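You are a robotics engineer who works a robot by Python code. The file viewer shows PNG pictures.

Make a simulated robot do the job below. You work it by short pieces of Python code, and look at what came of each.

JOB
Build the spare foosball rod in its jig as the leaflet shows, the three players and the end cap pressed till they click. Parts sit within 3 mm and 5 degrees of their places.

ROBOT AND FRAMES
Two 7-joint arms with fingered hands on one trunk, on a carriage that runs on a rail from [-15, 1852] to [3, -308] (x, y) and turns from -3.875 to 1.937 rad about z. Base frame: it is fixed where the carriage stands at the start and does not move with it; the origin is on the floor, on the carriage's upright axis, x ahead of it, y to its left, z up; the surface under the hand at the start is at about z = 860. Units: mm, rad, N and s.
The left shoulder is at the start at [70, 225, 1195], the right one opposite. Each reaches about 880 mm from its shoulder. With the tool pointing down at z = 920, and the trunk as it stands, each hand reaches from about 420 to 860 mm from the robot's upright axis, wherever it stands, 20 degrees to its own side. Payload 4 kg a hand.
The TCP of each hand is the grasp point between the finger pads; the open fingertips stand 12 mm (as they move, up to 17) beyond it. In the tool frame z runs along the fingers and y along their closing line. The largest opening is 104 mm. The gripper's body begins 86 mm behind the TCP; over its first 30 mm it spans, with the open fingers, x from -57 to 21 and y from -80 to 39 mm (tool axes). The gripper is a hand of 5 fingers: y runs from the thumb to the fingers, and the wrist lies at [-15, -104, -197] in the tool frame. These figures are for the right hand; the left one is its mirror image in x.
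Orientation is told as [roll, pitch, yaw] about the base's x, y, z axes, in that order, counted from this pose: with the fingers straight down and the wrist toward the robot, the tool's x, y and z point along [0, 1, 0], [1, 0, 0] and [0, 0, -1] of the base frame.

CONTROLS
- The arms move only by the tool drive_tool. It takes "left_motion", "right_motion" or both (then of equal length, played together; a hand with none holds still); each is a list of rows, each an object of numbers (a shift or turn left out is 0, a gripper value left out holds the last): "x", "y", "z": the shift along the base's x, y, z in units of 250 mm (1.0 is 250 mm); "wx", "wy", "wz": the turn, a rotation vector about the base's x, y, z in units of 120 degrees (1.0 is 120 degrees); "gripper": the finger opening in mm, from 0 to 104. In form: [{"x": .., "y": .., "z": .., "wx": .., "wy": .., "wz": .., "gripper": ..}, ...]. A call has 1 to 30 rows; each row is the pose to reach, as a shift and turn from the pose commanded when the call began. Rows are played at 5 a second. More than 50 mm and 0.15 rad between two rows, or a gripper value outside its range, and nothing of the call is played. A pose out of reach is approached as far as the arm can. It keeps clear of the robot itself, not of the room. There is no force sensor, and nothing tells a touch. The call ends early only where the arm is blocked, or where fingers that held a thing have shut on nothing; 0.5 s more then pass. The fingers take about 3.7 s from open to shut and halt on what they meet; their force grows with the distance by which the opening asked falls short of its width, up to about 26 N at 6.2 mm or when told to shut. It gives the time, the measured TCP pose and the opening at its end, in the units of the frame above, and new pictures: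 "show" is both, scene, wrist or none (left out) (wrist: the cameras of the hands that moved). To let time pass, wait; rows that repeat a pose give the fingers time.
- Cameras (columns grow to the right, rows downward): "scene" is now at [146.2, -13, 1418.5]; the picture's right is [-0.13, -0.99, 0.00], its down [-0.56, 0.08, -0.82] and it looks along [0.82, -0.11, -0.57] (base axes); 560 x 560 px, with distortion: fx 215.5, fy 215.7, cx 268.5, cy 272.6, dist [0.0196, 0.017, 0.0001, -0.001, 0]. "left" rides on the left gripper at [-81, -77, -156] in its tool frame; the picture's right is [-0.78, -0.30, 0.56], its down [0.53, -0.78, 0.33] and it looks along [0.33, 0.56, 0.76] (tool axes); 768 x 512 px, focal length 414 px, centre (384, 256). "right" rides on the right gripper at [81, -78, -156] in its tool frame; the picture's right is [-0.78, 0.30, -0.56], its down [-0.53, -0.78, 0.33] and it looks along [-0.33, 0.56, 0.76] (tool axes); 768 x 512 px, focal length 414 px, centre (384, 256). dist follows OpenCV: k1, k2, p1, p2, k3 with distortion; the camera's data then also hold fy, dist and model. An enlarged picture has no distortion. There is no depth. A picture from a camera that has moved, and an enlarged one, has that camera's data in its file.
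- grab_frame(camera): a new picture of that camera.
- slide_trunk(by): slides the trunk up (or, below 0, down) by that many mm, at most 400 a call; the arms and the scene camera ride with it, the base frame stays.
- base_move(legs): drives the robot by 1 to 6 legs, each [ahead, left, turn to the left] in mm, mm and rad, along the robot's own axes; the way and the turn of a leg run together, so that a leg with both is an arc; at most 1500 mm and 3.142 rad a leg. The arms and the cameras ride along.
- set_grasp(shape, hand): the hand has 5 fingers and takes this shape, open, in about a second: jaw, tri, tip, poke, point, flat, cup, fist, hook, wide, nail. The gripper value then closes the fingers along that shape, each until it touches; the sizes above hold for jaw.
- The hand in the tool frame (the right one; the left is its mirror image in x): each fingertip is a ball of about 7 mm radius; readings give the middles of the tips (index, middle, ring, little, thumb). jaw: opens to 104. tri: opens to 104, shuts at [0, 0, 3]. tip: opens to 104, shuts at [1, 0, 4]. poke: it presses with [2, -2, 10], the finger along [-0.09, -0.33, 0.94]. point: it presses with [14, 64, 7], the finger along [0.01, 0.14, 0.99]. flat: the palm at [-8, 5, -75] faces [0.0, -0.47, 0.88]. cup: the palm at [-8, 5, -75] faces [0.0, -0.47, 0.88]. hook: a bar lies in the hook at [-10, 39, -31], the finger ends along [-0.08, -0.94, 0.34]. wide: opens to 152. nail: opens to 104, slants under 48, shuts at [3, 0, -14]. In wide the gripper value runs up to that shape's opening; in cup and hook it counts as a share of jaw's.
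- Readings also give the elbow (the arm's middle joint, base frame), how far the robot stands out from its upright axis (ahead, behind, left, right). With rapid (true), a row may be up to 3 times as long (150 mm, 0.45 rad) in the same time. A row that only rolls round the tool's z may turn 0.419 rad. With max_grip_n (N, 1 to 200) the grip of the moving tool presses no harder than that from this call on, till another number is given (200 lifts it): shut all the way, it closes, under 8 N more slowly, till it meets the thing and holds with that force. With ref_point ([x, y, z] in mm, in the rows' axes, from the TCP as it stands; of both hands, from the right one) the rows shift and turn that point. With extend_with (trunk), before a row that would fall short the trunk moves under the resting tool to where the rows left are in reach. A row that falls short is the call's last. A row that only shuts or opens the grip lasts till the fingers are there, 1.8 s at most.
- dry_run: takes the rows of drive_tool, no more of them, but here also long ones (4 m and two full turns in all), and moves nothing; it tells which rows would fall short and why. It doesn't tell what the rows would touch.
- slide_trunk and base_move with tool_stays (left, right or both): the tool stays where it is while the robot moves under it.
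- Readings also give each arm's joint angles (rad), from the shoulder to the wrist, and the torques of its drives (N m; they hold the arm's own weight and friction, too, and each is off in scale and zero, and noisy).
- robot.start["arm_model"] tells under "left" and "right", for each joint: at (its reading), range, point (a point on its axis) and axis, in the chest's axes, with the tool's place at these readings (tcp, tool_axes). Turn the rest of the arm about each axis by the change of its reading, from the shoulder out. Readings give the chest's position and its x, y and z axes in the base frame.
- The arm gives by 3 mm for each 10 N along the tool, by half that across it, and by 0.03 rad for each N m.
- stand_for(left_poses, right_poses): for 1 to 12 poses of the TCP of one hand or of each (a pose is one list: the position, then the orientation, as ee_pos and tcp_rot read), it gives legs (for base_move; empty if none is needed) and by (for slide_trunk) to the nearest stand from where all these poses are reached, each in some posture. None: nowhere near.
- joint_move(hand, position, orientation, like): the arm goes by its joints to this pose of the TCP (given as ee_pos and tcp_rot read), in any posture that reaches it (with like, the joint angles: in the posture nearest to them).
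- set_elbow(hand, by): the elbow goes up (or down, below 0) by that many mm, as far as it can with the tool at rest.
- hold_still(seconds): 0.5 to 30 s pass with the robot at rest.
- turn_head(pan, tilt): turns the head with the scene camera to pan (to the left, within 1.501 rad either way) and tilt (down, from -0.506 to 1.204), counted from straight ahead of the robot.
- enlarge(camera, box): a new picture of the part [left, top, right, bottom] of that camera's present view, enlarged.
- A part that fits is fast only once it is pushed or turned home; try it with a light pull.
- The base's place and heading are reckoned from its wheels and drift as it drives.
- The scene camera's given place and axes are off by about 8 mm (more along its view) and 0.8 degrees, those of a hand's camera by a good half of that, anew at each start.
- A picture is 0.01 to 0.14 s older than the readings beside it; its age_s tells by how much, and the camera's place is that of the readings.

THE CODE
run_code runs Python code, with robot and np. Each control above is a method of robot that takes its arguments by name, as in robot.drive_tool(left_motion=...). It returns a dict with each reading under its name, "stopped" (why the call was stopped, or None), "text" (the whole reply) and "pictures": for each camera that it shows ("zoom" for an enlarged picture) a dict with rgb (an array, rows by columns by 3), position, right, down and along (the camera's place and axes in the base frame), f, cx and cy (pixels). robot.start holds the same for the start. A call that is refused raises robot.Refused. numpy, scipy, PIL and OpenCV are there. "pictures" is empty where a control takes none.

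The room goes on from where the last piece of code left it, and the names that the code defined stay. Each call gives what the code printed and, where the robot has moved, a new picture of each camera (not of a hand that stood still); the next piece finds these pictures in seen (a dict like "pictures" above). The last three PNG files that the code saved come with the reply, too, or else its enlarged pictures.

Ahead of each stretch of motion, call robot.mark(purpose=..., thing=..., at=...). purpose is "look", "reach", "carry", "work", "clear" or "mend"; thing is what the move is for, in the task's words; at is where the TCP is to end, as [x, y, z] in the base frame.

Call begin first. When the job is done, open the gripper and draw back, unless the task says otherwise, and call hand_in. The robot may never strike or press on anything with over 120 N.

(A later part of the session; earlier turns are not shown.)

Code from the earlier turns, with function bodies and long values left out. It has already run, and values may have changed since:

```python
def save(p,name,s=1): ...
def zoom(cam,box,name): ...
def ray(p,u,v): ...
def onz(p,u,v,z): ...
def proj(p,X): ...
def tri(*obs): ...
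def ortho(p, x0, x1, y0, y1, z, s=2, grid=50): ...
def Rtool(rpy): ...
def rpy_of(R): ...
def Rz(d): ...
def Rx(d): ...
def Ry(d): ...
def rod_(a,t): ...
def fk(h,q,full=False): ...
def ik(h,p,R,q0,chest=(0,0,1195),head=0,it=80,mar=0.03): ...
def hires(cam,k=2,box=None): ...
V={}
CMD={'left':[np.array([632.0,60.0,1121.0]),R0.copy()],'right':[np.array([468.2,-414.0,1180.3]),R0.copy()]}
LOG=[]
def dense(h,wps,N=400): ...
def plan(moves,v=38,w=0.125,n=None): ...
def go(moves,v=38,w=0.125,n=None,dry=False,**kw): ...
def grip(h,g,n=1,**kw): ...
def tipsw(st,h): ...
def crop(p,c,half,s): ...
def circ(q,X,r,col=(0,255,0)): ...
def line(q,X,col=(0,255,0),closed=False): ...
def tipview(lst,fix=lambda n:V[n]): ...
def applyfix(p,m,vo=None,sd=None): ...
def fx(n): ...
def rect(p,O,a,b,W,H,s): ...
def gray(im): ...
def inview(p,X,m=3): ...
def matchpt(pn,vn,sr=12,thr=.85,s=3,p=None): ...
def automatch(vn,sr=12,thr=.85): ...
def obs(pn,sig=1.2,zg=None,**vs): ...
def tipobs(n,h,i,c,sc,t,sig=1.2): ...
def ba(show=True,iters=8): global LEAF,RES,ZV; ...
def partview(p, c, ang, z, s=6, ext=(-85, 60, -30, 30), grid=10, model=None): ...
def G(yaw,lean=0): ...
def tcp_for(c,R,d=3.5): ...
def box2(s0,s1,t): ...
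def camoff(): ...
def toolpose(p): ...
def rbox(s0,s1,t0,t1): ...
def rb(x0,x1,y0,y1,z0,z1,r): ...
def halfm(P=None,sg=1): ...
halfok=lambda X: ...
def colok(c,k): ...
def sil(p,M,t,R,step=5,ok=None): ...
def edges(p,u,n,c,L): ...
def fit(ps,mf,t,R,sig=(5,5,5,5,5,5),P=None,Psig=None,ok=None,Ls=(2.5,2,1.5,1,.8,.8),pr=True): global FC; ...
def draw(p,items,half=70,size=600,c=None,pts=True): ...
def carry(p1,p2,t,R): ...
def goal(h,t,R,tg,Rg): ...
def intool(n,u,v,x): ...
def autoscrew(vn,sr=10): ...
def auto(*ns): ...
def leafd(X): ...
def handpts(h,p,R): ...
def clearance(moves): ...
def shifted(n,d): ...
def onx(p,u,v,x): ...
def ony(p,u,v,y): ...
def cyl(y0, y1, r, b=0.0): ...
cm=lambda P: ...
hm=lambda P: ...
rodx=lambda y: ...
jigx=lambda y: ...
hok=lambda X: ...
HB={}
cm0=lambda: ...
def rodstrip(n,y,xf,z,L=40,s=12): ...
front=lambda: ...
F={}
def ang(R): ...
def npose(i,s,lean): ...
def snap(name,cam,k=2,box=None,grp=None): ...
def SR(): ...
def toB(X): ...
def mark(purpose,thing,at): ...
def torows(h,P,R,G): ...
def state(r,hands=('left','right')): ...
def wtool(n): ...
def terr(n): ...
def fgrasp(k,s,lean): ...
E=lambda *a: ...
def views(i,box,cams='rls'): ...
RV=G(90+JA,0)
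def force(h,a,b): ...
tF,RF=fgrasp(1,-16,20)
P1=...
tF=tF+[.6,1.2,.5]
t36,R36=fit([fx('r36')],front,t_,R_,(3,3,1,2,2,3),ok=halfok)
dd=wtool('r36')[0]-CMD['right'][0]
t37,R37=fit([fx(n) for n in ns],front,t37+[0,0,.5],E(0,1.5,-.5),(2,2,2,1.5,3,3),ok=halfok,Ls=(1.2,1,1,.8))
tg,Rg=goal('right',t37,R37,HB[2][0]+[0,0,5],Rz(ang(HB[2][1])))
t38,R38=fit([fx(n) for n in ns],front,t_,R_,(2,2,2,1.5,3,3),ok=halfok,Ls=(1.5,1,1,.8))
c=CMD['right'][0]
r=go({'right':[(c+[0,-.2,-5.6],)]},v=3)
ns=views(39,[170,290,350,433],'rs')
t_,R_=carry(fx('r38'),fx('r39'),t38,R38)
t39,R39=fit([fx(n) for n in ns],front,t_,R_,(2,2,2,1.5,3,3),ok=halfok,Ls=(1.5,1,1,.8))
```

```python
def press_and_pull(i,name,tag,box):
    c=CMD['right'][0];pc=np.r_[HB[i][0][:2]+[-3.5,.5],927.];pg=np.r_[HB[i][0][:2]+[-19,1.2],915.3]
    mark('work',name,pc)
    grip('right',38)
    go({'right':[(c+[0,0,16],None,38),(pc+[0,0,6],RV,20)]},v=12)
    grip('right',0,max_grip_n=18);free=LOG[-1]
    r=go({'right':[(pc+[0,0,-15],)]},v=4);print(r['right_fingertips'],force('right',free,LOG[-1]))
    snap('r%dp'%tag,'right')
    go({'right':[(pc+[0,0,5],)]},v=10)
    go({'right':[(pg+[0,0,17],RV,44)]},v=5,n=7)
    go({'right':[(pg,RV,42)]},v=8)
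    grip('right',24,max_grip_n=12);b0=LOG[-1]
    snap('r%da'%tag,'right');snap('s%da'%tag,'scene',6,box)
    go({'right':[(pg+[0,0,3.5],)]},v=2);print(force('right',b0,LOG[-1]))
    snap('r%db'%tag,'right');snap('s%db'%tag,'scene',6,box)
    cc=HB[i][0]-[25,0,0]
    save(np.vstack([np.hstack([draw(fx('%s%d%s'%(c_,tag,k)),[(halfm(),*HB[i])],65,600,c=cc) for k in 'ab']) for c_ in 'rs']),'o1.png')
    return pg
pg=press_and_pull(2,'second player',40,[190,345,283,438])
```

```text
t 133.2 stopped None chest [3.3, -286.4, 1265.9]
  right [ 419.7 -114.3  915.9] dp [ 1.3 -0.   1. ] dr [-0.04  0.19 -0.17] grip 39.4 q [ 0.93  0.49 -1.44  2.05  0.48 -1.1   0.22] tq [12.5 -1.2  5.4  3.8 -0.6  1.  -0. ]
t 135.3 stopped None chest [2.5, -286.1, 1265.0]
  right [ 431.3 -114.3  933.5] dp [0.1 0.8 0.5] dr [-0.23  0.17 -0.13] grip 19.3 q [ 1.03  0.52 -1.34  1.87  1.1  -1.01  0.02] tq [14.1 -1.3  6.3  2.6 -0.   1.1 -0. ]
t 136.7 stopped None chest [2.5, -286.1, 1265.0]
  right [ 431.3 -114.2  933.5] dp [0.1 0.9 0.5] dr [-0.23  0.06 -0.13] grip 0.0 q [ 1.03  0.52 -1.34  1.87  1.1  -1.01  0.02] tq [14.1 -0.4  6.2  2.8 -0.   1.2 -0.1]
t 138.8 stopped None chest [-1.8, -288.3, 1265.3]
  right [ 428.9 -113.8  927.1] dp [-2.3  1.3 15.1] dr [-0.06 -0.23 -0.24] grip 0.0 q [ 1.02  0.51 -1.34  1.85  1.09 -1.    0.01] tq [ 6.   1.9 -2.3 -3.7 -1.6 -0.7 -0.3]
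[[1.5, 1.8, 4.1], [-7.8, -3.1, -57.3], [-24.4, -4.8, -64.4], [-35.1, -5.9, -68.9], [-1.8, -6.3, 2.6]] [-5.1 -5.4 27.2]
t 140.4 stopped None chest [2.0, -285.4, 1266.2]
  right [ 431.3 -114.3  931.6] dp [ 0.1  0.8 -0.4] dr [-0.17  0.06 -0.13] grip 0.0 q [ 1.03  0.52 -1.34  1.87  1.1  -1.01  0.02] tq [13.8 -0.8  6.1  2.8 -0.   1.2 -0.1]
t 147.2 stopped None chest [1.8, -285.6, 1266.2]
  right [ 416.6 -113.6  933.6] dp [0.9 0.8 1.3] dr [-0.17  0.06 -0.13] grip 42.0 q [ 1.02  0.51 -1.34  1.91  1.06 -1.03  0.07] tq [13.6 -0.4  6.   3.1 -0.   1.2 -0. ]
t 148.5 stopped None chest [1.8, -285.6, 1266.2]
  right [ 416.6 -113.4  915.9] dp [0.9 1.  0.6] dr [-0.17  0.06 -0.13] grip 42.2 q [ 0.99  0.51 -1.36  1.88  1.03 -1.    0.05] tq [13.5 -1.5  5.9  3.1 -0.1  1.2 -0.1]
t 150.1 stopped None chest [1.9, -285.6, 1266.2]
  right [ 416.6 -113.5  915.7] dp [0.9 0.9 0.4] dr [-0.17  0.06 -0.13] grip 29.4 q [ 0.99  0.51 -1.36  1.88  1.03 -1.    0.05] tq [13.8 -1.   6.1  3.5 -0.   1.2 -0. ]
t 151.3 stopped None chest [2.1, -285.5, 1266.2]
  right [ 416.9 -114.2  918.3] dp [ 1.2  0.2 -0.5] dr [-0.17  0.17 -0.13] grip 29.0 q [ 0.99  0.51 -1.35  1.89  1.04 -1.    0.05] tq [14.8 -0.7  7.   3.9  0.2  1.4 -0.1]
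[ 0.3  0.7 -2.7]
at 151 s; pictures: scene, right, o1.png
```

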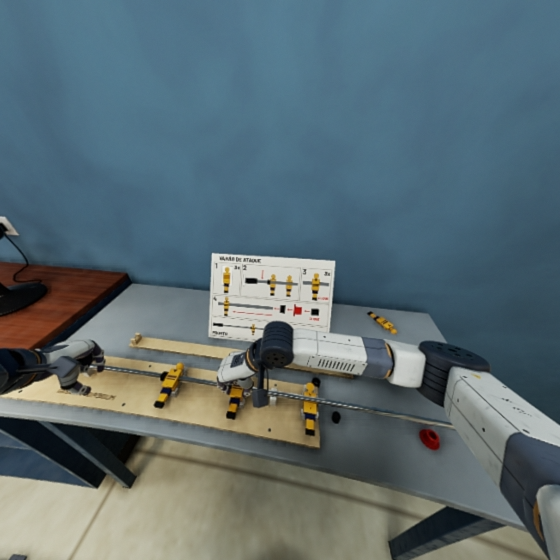

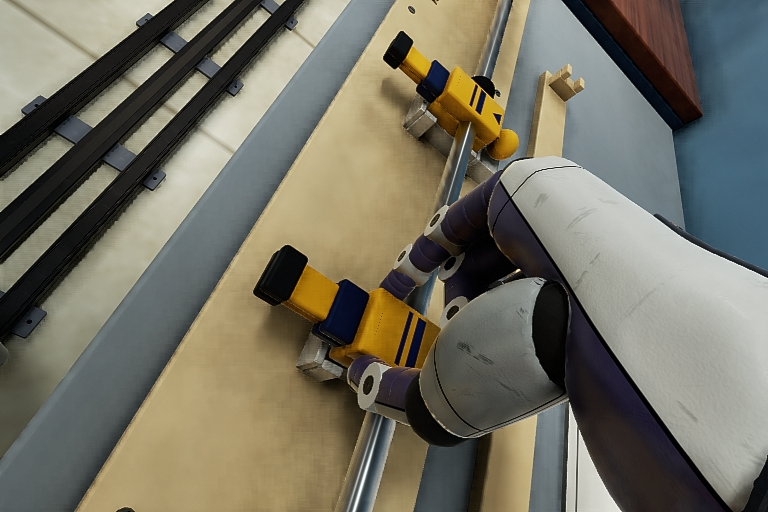

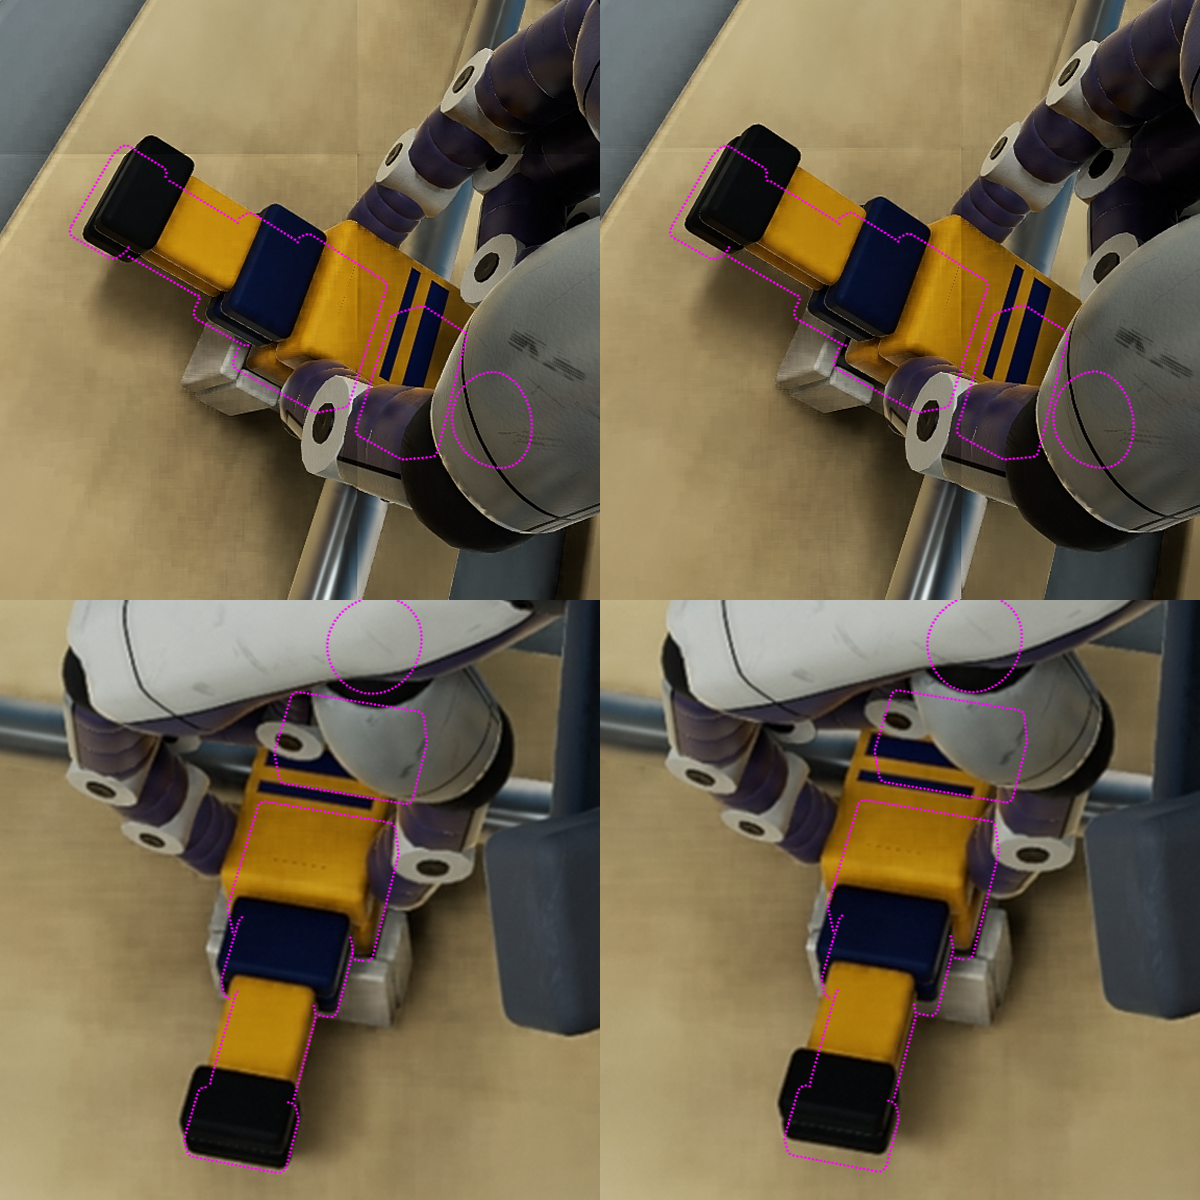

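```python
r=go({'right':[(pg+[-.6,0,-.2],)]},v=2)
tF,RF=fgrasp(2,-17,-25);c=CMD['right'][0]
W=[(c+[0,0,40],None,50),((500,-330,980),G(45,-12)),((725,-545,955),G(-38,-25)),(tF+[0,0,22],RF,50)]
clearance({'right':W+[(tF,)]});d=go({'right':W+[(tF,)]},dry=True)
mark('clear','second player',c+[0,0,40])
grip('right',46)
if 'every row is in reach' in d['text']:
    mark('reach','third front half of a player',tF)
    r=go({'right':W})
    snap('r41','right');snap('l41','left');snap('s41','scene',4,[60,235,480,500]);auto('r41','l41','s41');ba(False);terr('r41')
    t_,R_=fit([fx('r41')],front,np.r_[F[2][0][:2],859.5],F[2][1],(3,3,.3,.1,.1,3),ok=halfok)
    P1=fit([fx('l41'),fx('s41')],front,*P1,(2,2,2,3,3,3),ok=halfok)
    P2=fit([fx('s41')],front,np.r_[HB[2][0][:2],902.2],HB[2][1],(2,2,.1,.1,.1,3),ok=halfok)
    HB[3]=fit([fx('s41')],halfm,*HB[3],(2,2,.05,.1,.1,3),ok=halfok)
    save(draw(fx('r41'),[(front(),t_,R_)],70,640,c=t_-20*R_[:,0]),'o1.png');save(V['s41'],'o2.png')
```

```text
t 152.5 stopped None chest [2.0, -285.5, 1266.2]
  right [ 414.8 -114.4  914.8] dp [-0.3 -0.  -0.3] dr [-0.17  0.06 -0.13] grip 29.0 q [ 0.99  0.51 -1.35  1.89  1.03 -1.    0.05] tq [14.3 -1.3  6.7  3.6  0.   1.3 -0. ]
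right leaflet clearance 81.2 at step/sphere (np.int64(20), np.int64(16)) lowest non-tip 879.7 (np.int64(39), np.int64(11))
29 rows; every row is in reach
right fingertips at the last pose, as now bent (base frame): [[806.0, -589.0, 868.0], [764.0, -594.0, 921.0], [750.0, -603.0, 920.0], [739.0, -612.0, 920.0], [779.0, -558.0, 869.0]]
t 153.9 stopped None chest [1.8, -285.6, 1266.2]
  right [ 414.7 -114.3  915.1] dp [-0.4  0.1  0. ] dr [-0.17  0.06 -0.13] grip 47.1 q [ 0.99  0.51 -1.35  1.89  1.03 -1.    0.06] tq [13.8 -1.1  6.   3.1 -0.   1.1 -0. ]
t 159.9 stopped None chest [2.9, -287.6, 1266.6]
  right [ 791.9 -575.8  894.1] dp [1.1 0.3 0.9] dr [ 0.29  0.19 -0.25] grip 49.2 q [ 0.78  0.99 -0.95  1.27  0.51 -0.97  1.83] tq [13.8 12.1  6.   1.7 -0.9  0.5 -0. ]
r41 0 []
l41 1 ['scr2', 'scr1']
s41 62 ['scr2', 'scr3', 'scr4', 'scr1']
r41 tool-cmd [0.59 1.66 0.23] [ 0.29  0.1  -0.14]
pos [ 778.23 -584.76  859.53] rpy [  -0.04   -0.03 -140.98] sd [0.17 0.18 0.28 0.1  0.1  0.25] n 97 rms 0.45
pos [434.22  74.64 902.25] rpy [ 1.11 -0.14  0.48] sd [0.13 0.1  0.24 0.99 0.22 0.09] n 295 rms 0.7
pos [ 435.02 -114.67  902.2 ] rpy [-0.05  0.08  0.13] sd [0.19 0.16 0.1  0.1  0.1  0.2 ] n 119 rms 0.58
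pos [ 436.03 -305.53  902.85] rpy [-0.05  0.07  0.33] sd [0.16 0.13 0.05 0.1  0.1  0.17] n 138 rms 0.58
at 160 s; pictures: scene, right, o1.png, o2.png
```

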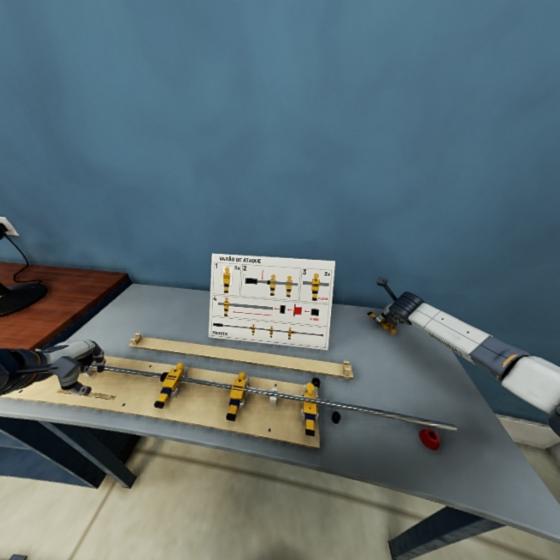

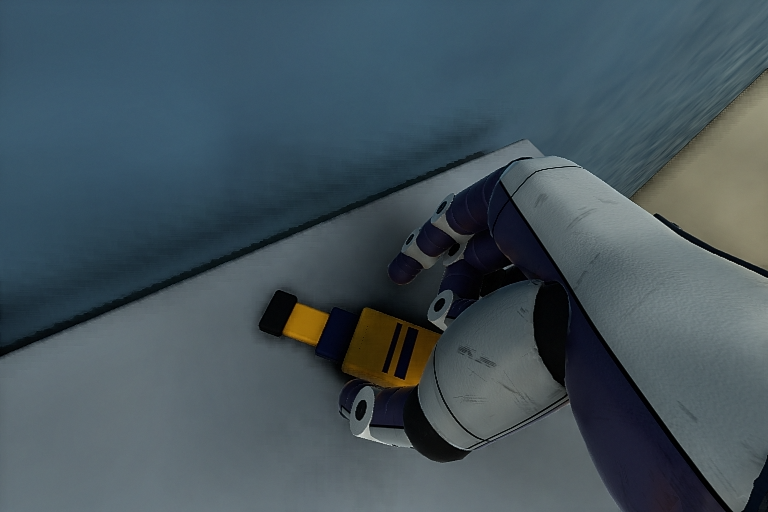

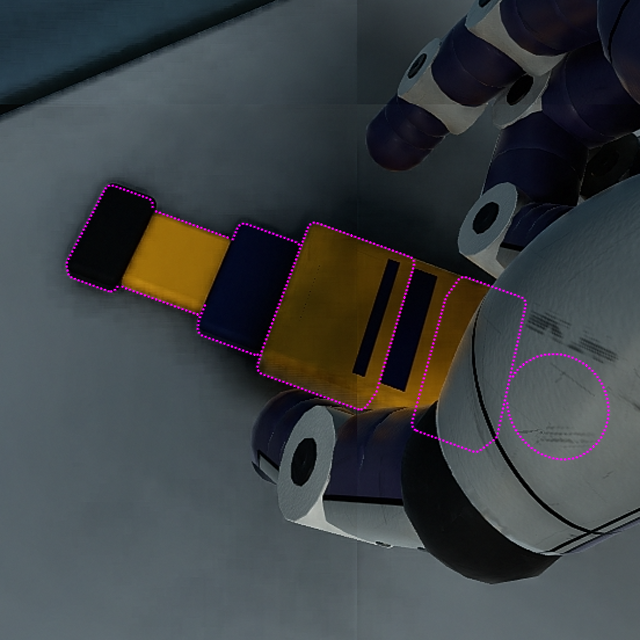

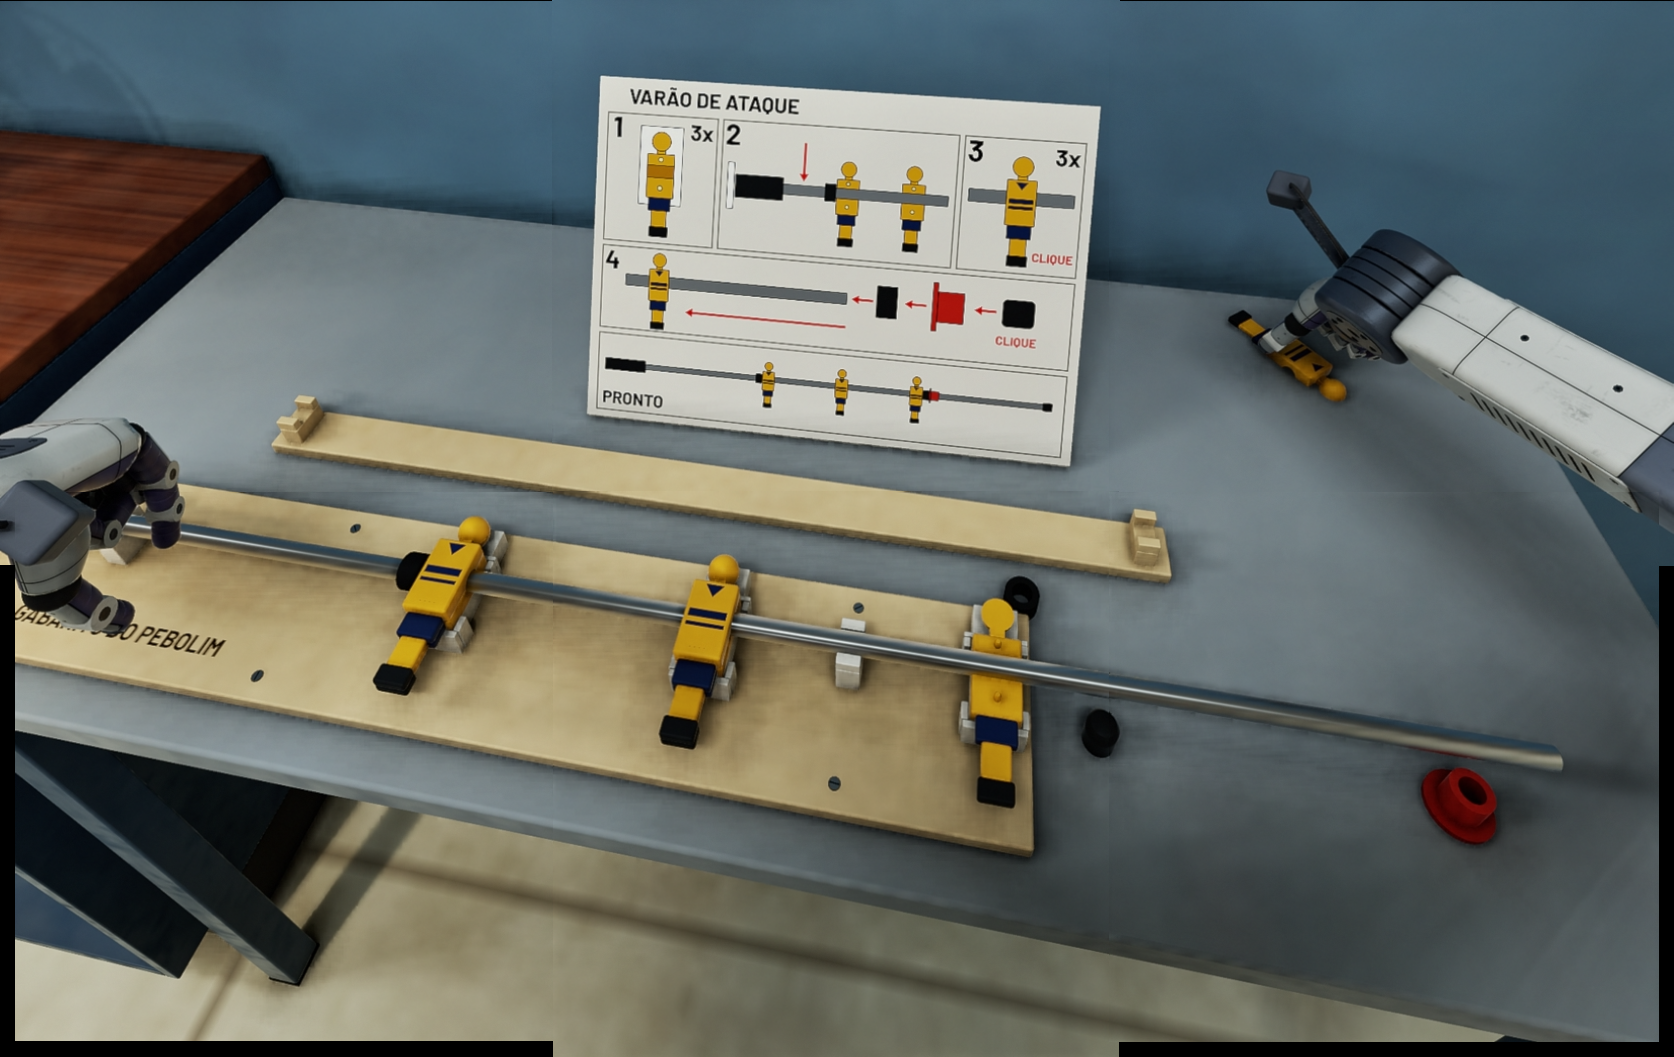

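```python
tF=tF+[-.5,-.8,0]
r=go({'right':[(tF,RF,44)]},v=12)
r=grip('right',24,max_grip_n=14);print(r['right_fingertips'])
snap('r42','right');terr('r42')
t42,R42=fit([fx('r42')],front,t_,R_,(3,3,1,2,2,3),ok=halfok);dd=wtool('r42')[0]-CMD['right'][0]
if 25<r['right_grip_width']<33:
    tg,Rg=goal('right',t42-dd*.5,Rz(ang(R42)),HB[3][0]+[0,0,11],Rz(ang(HB[3][1])));print(tg)
    W=[(tF+[-12,0,55],),((660,-520,970),G(-10,-25)),((460,-340,960),G(75,-25)),(tg,Rg)]
    clearance({'right':W})
    mark('carry','third front half of a player',tg-[0,0,11])
    r=go({'right':W});print(r['right_fingertips'])
    ns=views(43,[200,275,380,455],'rs')
    t_,R_=carry(fx('r42'),fx('r43'),t42,R42);t43,R43=fit([fx(n) for n in ns],front,t_,R_,(2,2,2,3,3,4),ok=halfok,Ls=(3,3,2.5,2,1.5,1,1,.8))
    for n in ns: fit([fx(n)],halfm,*HB[3],(1.5,1.5,.05,.1,.1,.2),ok=halfok,Ls=(1,.8))
    save(np.hstack([draw(fx(n),[(front(),t43,R43),(halfm(),*HB[3])],70,800,c=t43-[20,0,5]) for n in ns]),'o1.png')
```

```text
t 161.0 stopped None chest [1.8, -286.7, 1266.3]
  right [ 791.1 -578.1  871.3] dp [ 0.8 -1.2  0.1] dr [ 0.12  0.12 -0.37] grip 44.2 q [ 0.78  0.98 -1.    1.23  0.49 -0.92  1.86] tq [12.6 11.6  5.6  1.2 -0.7  0.5 -0.1]
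t 162.5 stopped None chest [1.7, -286.7, 1266.3]
  right [ 790.9 -577.8  871.3] dp [ 0.6 -0.9  0.1] dr [ 0.24  0.07 -0.08] grip 29.0 q [ 0.78  0.98 -1.    1.23  0.49 -0.92  1.86] tq [12.9 11.8  5.2  1.4 -0.8  0.4 -0. ]
[[0.0, 18.5, 3.7], [-8.2, -3.4, -52.7], [-25.2, -7.2, -60.8], [-36.2, -8.5, -66.7], [-0.9, -23.9, 1.8]]
r42 tool-cmd [ 0.43 -0.44  0.58] [ 0.14  0.01 -0.19]
pos [ 777.4  -585.32  859.38] rpy [  -0.38    0.02 -141.38] sd [0.34 0.3  0.83 1.32 1.08 0.36] n 106 rms 0.49
[ 420.603 -303.836  925.931]
right leaflet clearance 92.2 at step/sphere (np.int64(22), np.int64(16)) lowest non-tip 885.2 (np.int64(0), np.int64(11))
t 168.4 stopped None chest [1.8, -286.7, 1266.4]
  right [ 419.9 -303.6  926.2] dp [-0.8  0.2  0.3] dr [-0.17  0.04 -0.15] grip 29.3 q [ 0.81  0.98 -1.12  1.88  1.81 -1.1  -0.48] tq [11.   7.6  5.9  2.8  0.8  0.8 -0.1]
[[-0.4, 20.9, 4.6], [-8.9, -3.4, -59.1], [-25.2, -3.8, -66.4], [-36.7, -5.2, -71.5], [1.4, -23.3, 2.7]]
r43 7 ['scr4']
s43 47 ['scr3', 'scr4']
r43 tool-cmd [-0.25  0.32 -0.26] [-0.18 -0.01 -0.04]
pos [ 434.89 -305.05  912.47] rpy [ 0.24  1.97 -0.65] sd [0.08 0.17 0.3  1.25 0.35 0.15] n 264 rms 0.66
pos [ 436.05 -305.48  902.85] rpy [-0.05  0.06  0.37] sd [0.16 0.22 0.05 0.1  0.1  0.19] n 44 rms 0.63
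pos [ 435.82 -305.41  902.85] rpy [-0.04  0.07  0.42] sd [0.14 0.14 0.05 0.1  0.1  0.15] n 99 rms 0.73
at 168 s; pictures: scene, right, o1.png
```

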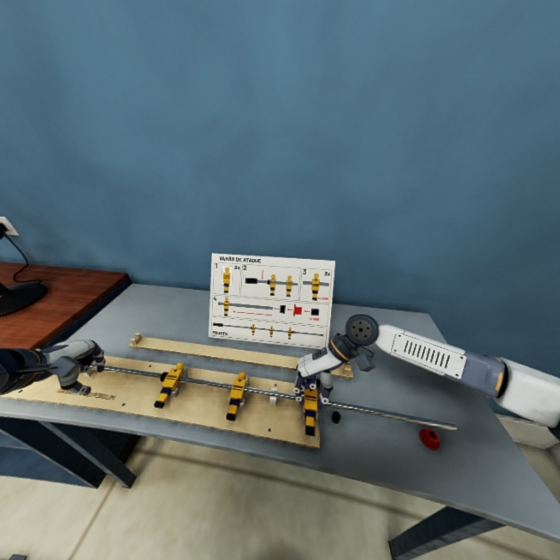

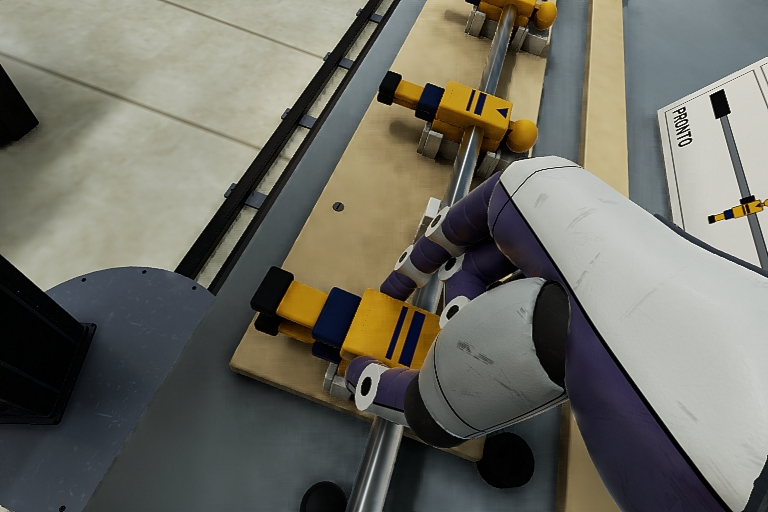

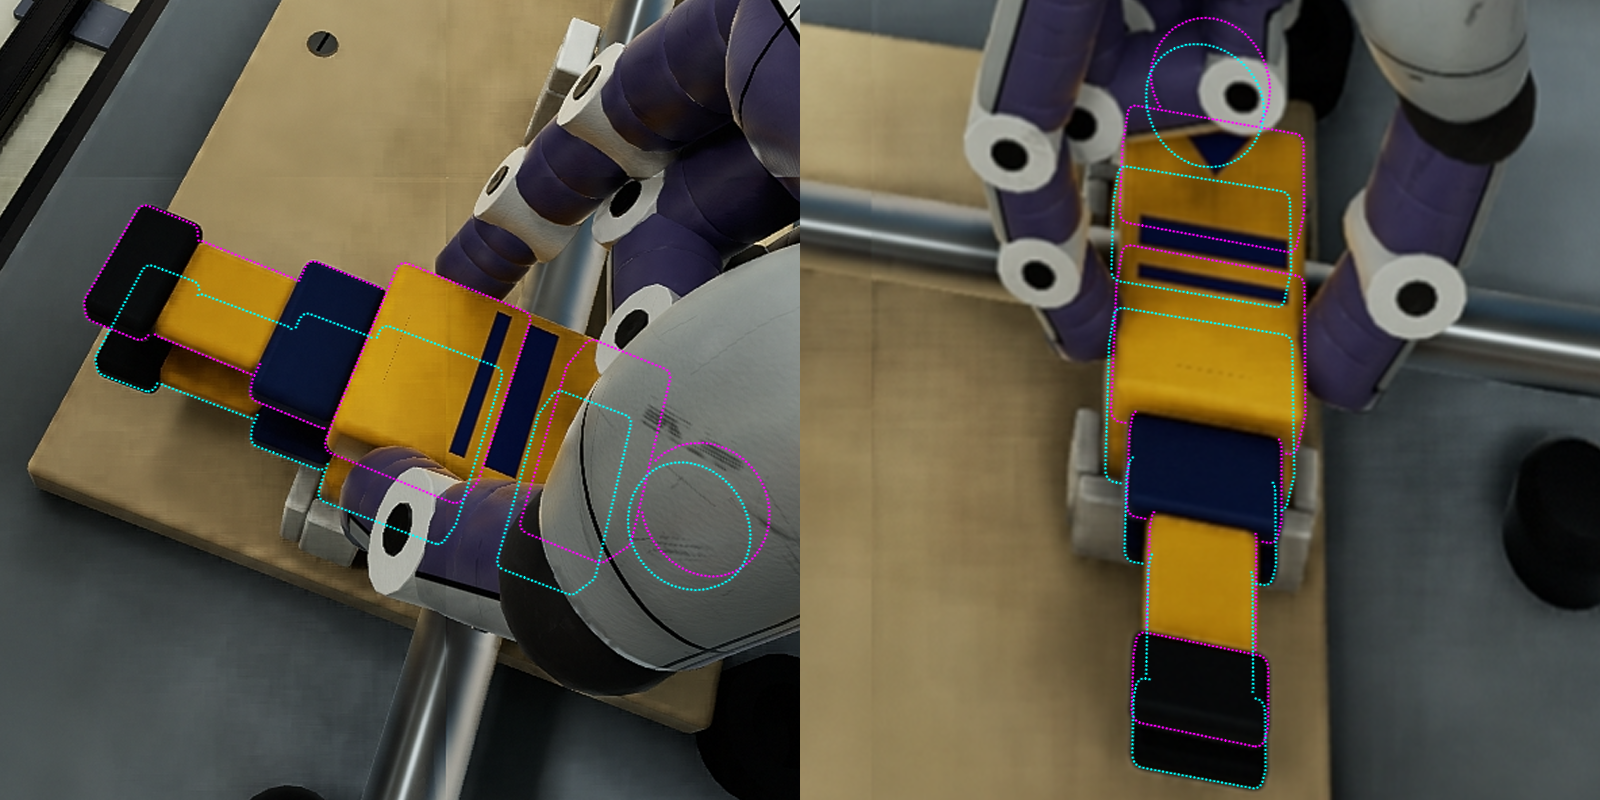

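```python
tg,Rg=goal('right',t43,R43,HB[3][0]+[0.1,0,4.5],E(0,.4,ang(HB[3][1])))
r=go({'right':[(tg+[0,0,1.5],Rg),(tg,Rg)]},v=4,w=.05)
ns=views(44,[200,275,380,455],'rs')
t_,R_=carry(fx('r43'),fx('r44'),t43,R43);t44,R44=fit([fx(n) for n in ns],front,t_,R_,(2,2,2,1.5,3,3),ok=halfok,Ls=(1.5,1,1,.8))
dxy=(HB[3][0]-t44)[:2];print(dxy,ang(R44)-ang(HB[3][1]))
if np.abs(dxy).max()<1 and abs(ang(R44)-ang(HB[3][1]))<1.3:
    c=CMD['right'][0]
    r=go({'right':[(c+np.r_[dxy*.7,902.0-t44[2]],)]},v=3)
    ns=views(45,[200,275,380,455],'rs')
    t_,R_=carry(fx('r44'),fx('r45'),t44,R44);t44,R44=fit([fx(n) for n in ns],front,t_,R_,(2,2,2,1.5,3,3),ok=halfok,Ls=(1.5,1,1,.8))
save(np.hstack([draw(fx(n),[(front(),t44,R44)],70,800,c=t44-[20,0,5]) for n in ns]),'o1.png')
```

```text
t 169.4 stopped None chest [1.8, -286.8, 1266.4]
  right [ 422.1 -305.5  920.5] dp [ 0.7 -1.   0.1] dr [-0.24  0.34 -0.05] grip 29.7 q [ 0.81  0.98 -1.13  1.88  1.79 -1.1  -0.5 ] tq [10.9  6.   5.8  2.3  0.7  0.7 -0.1]
r44 7 ['scr4']
s44 47 ['scr3', 'scr4']
r44 tool-cmd [-0.48 -0.66  0.11] [-0.17  0.22  0.09]
pos [ 436.66 -305.82  907.77] rpy [0.24 0.67 2.79] sd [0.1  0.19 0.37 1.1  0.42 0.18] n 195 rms 0.66
[-0.621  0.294] 2.45496309822732
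at 169 s; pictures: scene, right, o1.png
```

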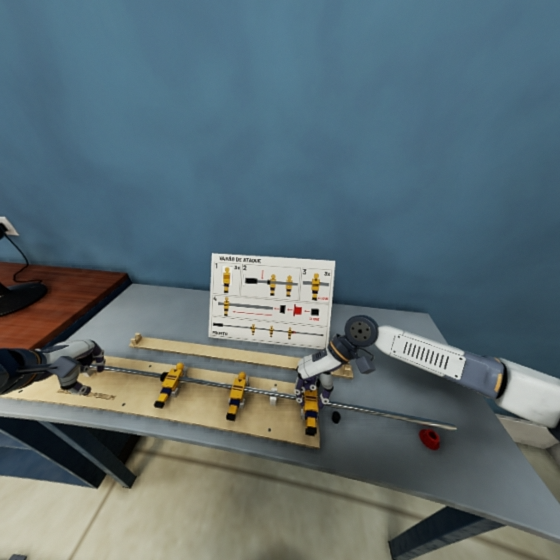

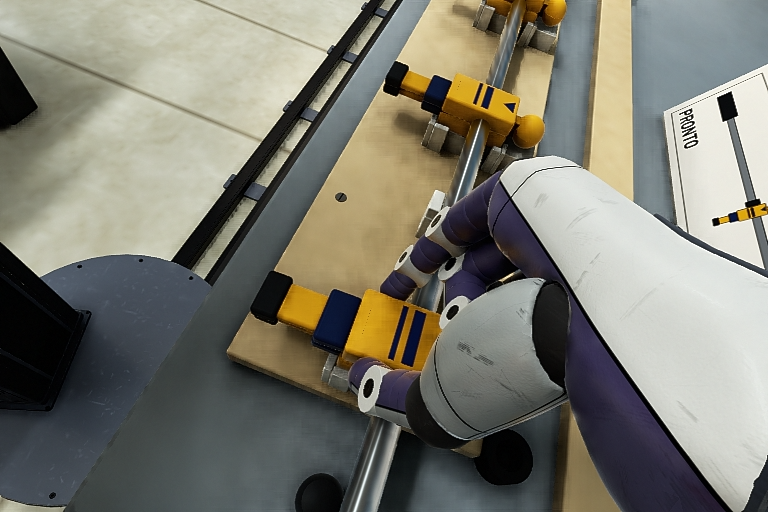

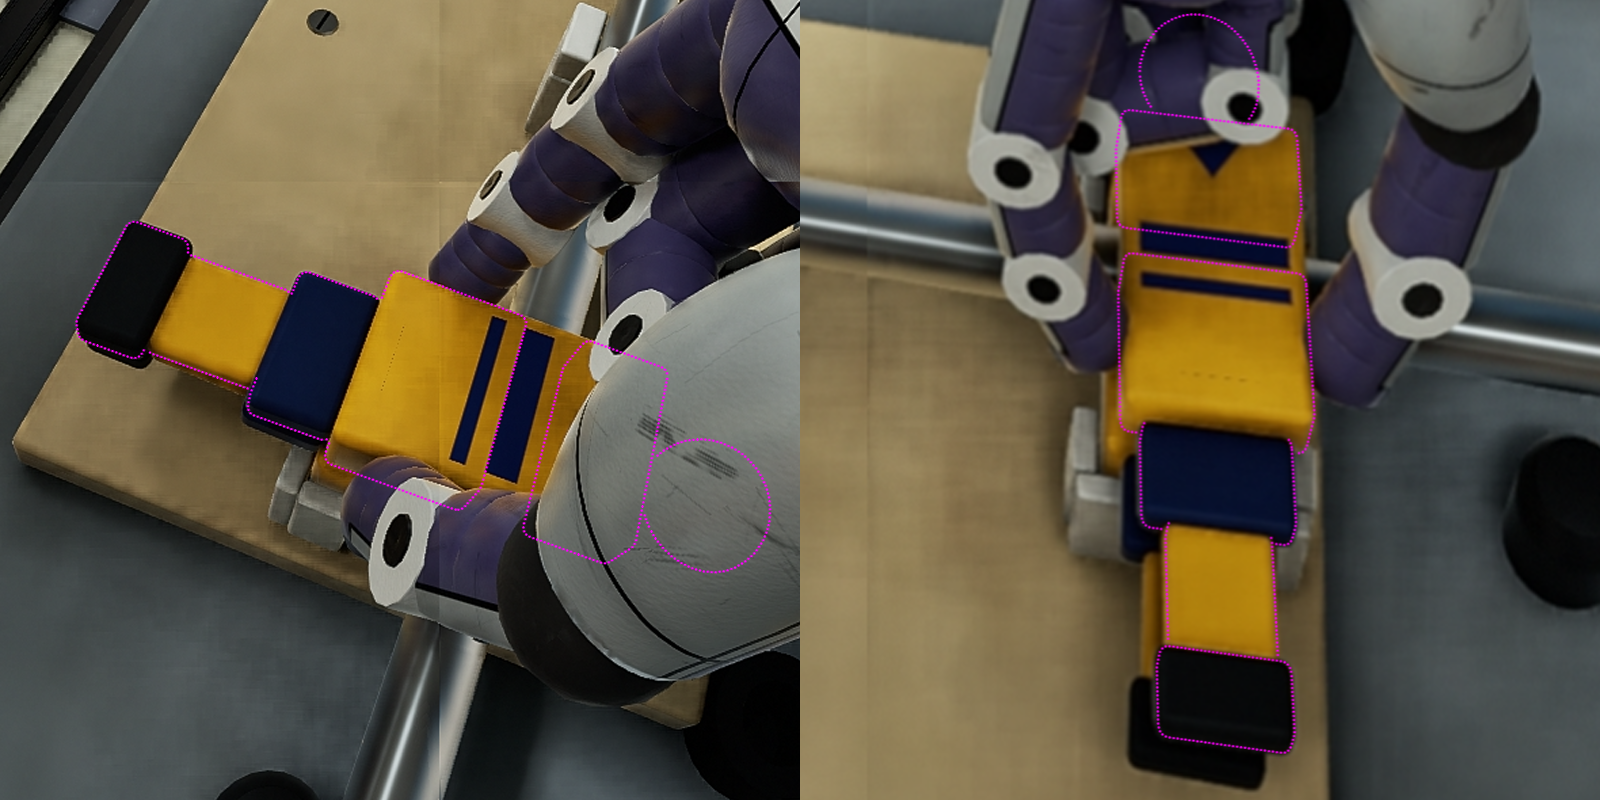

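```python
tg,Rg=goal('right',t44,R44,np.r_[HB[3][0][:2]+[.15,0],902.4],E(0,.4,ang(HB[3][1])))
r=go({'right':[(tg+[0,0,4.5],Rg),(tg,Rg)]},v=3,w=.04);print(r['right_fingertips'])
ns=views(45,[200,275,380,455],'rs')
t_,R_=carry(fx('r44'),fx('r45'),t44,R44);t45,R45=fit([fx(n) for n in ns],front,t_,R_,(2,2,2,1.5,4,3),ok=halfok,Ls=(2,1.5,1,1,.8))
save(np.hstack([draw(fx(n),[(front(),t45,R45),(halfm(),*HB[3])],70,800,c=t45-[20,0,5]) for n in ns]),'o1.png')
```

```text
t 171.0 stopped None chest [1.7, -287.0, 1266.4]
  right [ 421.6 -302.3  916. ] dp [0.6 1.2 1. ] dr [ 0.12 -0.01  0.29] grip 28.8 q [ 0.79  0.99 -1.13  1.9   1.76 -1.06 -0.47] tq [10.6  7.   5.8  2.3  0.8  0.9 -0.1]
[[-0.1, 19.1, 3.7], [-8.9, -3.4, -59.1], [-25.2, -3.8, -66.4], [-36.7, -5.2, -71.5], [0.8, -23.0, 3.2]]
r45 7 ['scr4']
s45 47 ['scr3', 'scr4']
r45 tool-cmd [-0.16  0.75  0.53] [0.22 0.05 0.31]
pos [ 435.92 -304.7   903.11] rpy [ 0.56  0.35 -0.98] sd [0.13 0.18 0.34 1.07 0.43 0.2 ] n 214 rms 0.78
at 171 s; pictures: scene, right, o1.png
```

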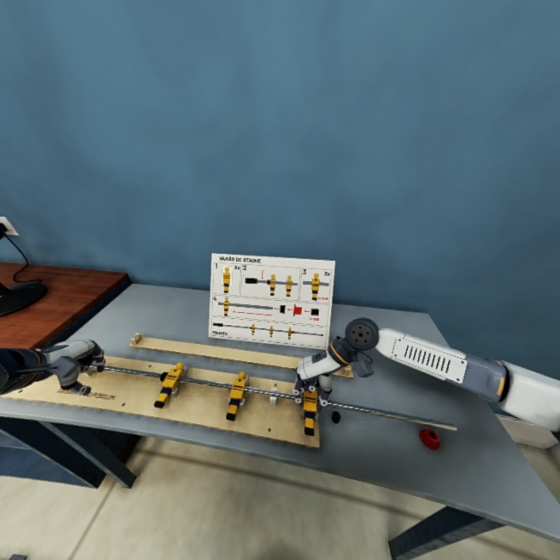

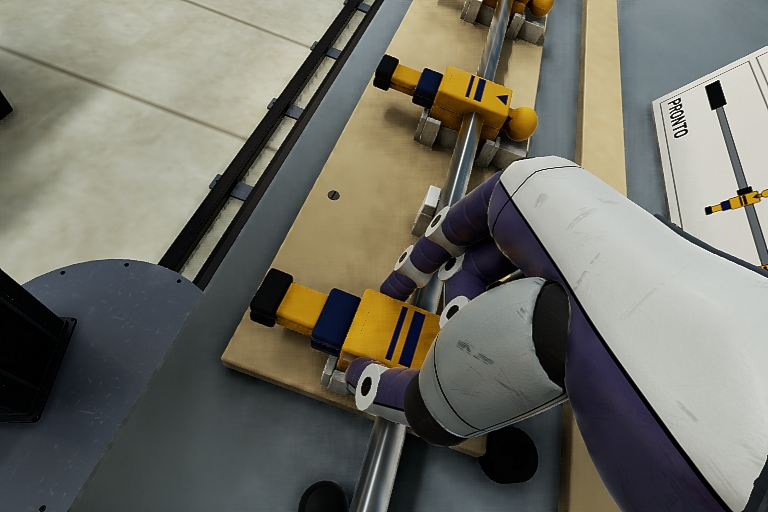

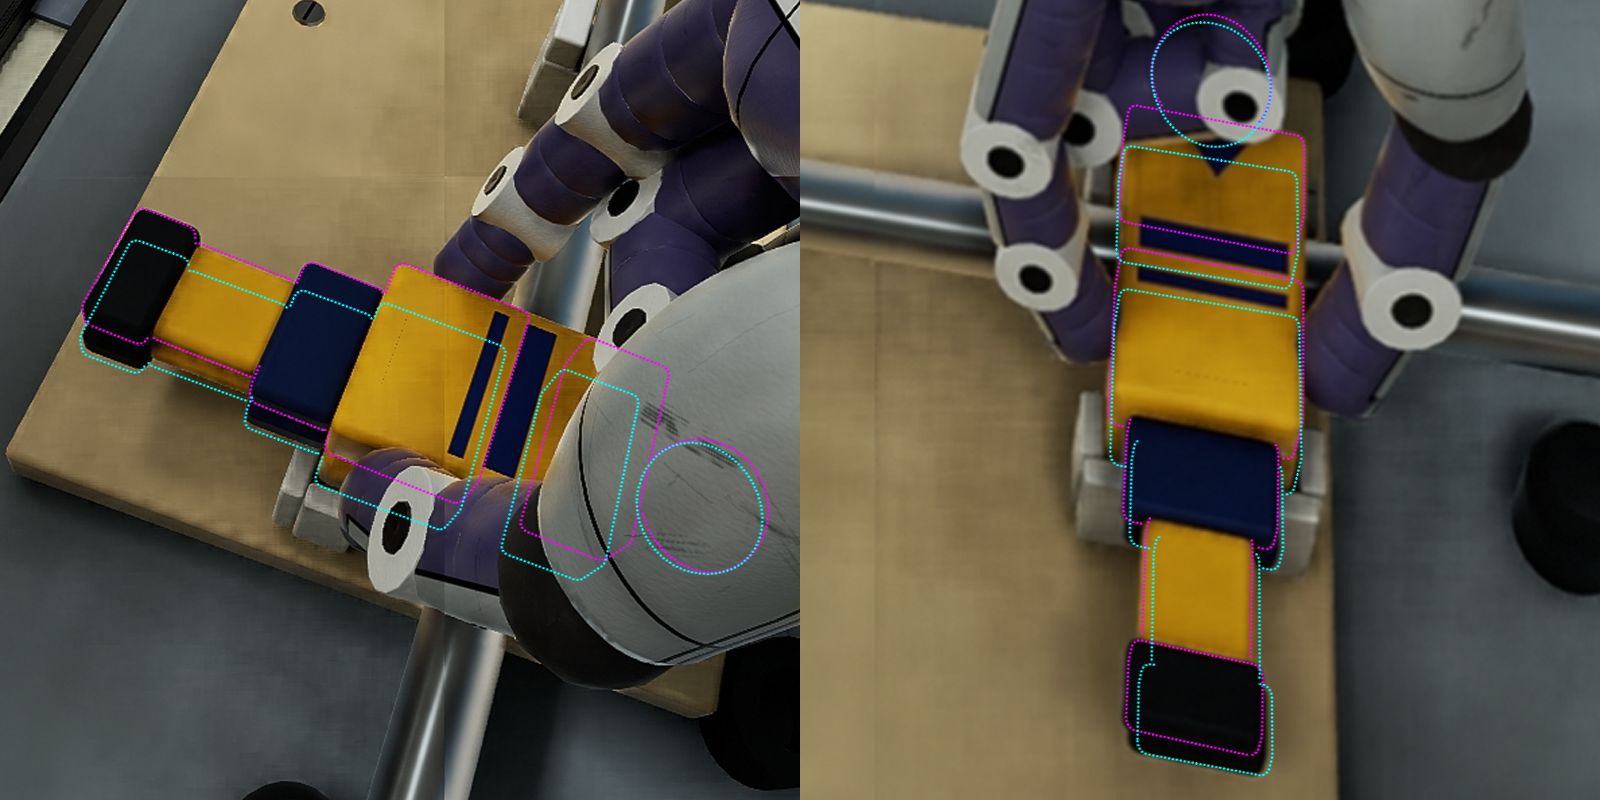

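```python
pg=press_and_pull(3,'third player',46,[265,355,358,448])
```

```text
t 172.4 stopped None chest [1.8, -286.8, 1266.4]
  right [ 422.5 -303.1  914. ] dp [ 1.5  0.4 -1. ] dr [0.12 0.16 0.23] grip 38.7 q [ 0.79  0.99 -1.13  1.9   1.76 -1.06 -0.47] tq [11.3  6.9  5.8  2.7  0.7  0.6 -0. ]
t 174.5 stopped None chest [1.7, -286.8, 1266.4]
  right [ 433.9 -304.6  933.4] dp [1.4 0.5 0.4] dr [-0.    0.29  0.22] grip 19.1 q [ 0.8   1.09 -1.13  2.16  1.34 -0.92 -0.33] tq [ 9.7  7.4  5.6  2.4  0.4  1.1 -0.1]
t 175.9 stopped None chest [1.8, -286.8, 1266.4]
  right [ 434.  -304.7  933.2] dp [1.5 0.4 0.2] dr [-0.    0.29  0.22] grip 0.0 q [ 0.8   1.09 -1.13  2.16  1.34 -0.92 -0.33] tq [ 9.8  7.   5.6  2.5  0.3  1.1 -0. ]
t 178.1 stopped None chest [-1.2, -287.9, 1266.3]
  right [ 432.  -303.8  927.4] dp [-0.5  1.3 15.4] dr [ 0.   -0.23  0.16] grip 0.0 q [ 0.78  1.08 -1.14  2.15  1.32 -0.91 -0.33] tq [ 1.6  6.3 -3.2 -3.4 -1.5 -1.4 -0.3]
[[3.1, 2.9, 3.2], [-9.4, -2.7, -54.0], [-25.4, -5.2, -62.3], [-35.9, -6.8, -66.8], [-1.5, -5.6, 2.8]] [-2.7 -2.1 30.7]
t 180.2 stopped None chest [3.6, -285.9, 1266.2]
  right [ 434.8 -303.4  932.9] dp [2.3 1.7 0.9] dr [-0.06 -0.    0.16] grip 0.0 q [ 0.79  1.08 -1.13  2.16  1.33 -0.92 -0.32] tq [ 9.5  7.8  5.5  2.4  0.3  1.2 -0.1]
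t 182.4 stopped None chest [3.3, -286.0, 1266.3]
  right [ 418.  -304.5  932. ] dp [ 1.  -0.2 -0.3] dr [-0.06 -0.    0.16] grip 41.8 q [ 0.77  1.09 -1.13  2.21  1.29 -0.91 -0.27] tq [ 9.4  7.9  5.3  2.5  0.3  1.1 -0.1]
t 183.7 stopped None chest [3.3, -286.0, 1266.3]
  right [ 417.5 -303.1  916. ] dp [0.5 1.2 0.7] dr [-0.11 -0.    0.28] grip 43.9 q [ 0.74  1.08 -1.15  2.19  1.25 -0.88 -0.29] tq [ 9.1  6.8  5.2  2.9  0.1  1.2 -0. ]
t 185.5 stopped None chest [3.4, -285.8, 1266.3]
  right [ 417.7 -302.8  916. ] dp [0.7 1.5 0.7] dr [-0.06 -0.    0.16] grip 29.4 q [ 0.74  1.08 -1.15  2.19  1.25 -0.88 -0.29] tq [ 9.8  7.1  5.3  3.1  0.1  0.9 -0. ]
t 186.7 stopped None chest [3.5, -286.0, 1266.3]
  right [ 418.1 -303.1  918.5] dp [ 1.1  1.2 -0.3] dr [-0.11 -0.    0.16] grip 29.3 q [ 0.75  1.08 -1.15  2.19  1.26 -0.89 -0.29] tq [10.6  7.8  6.1  3.6  0.4  1.2 -0. ]
[ 0.1 -0.1 -3.1]
at 187 s; pictures: scene, right, o1.png
```

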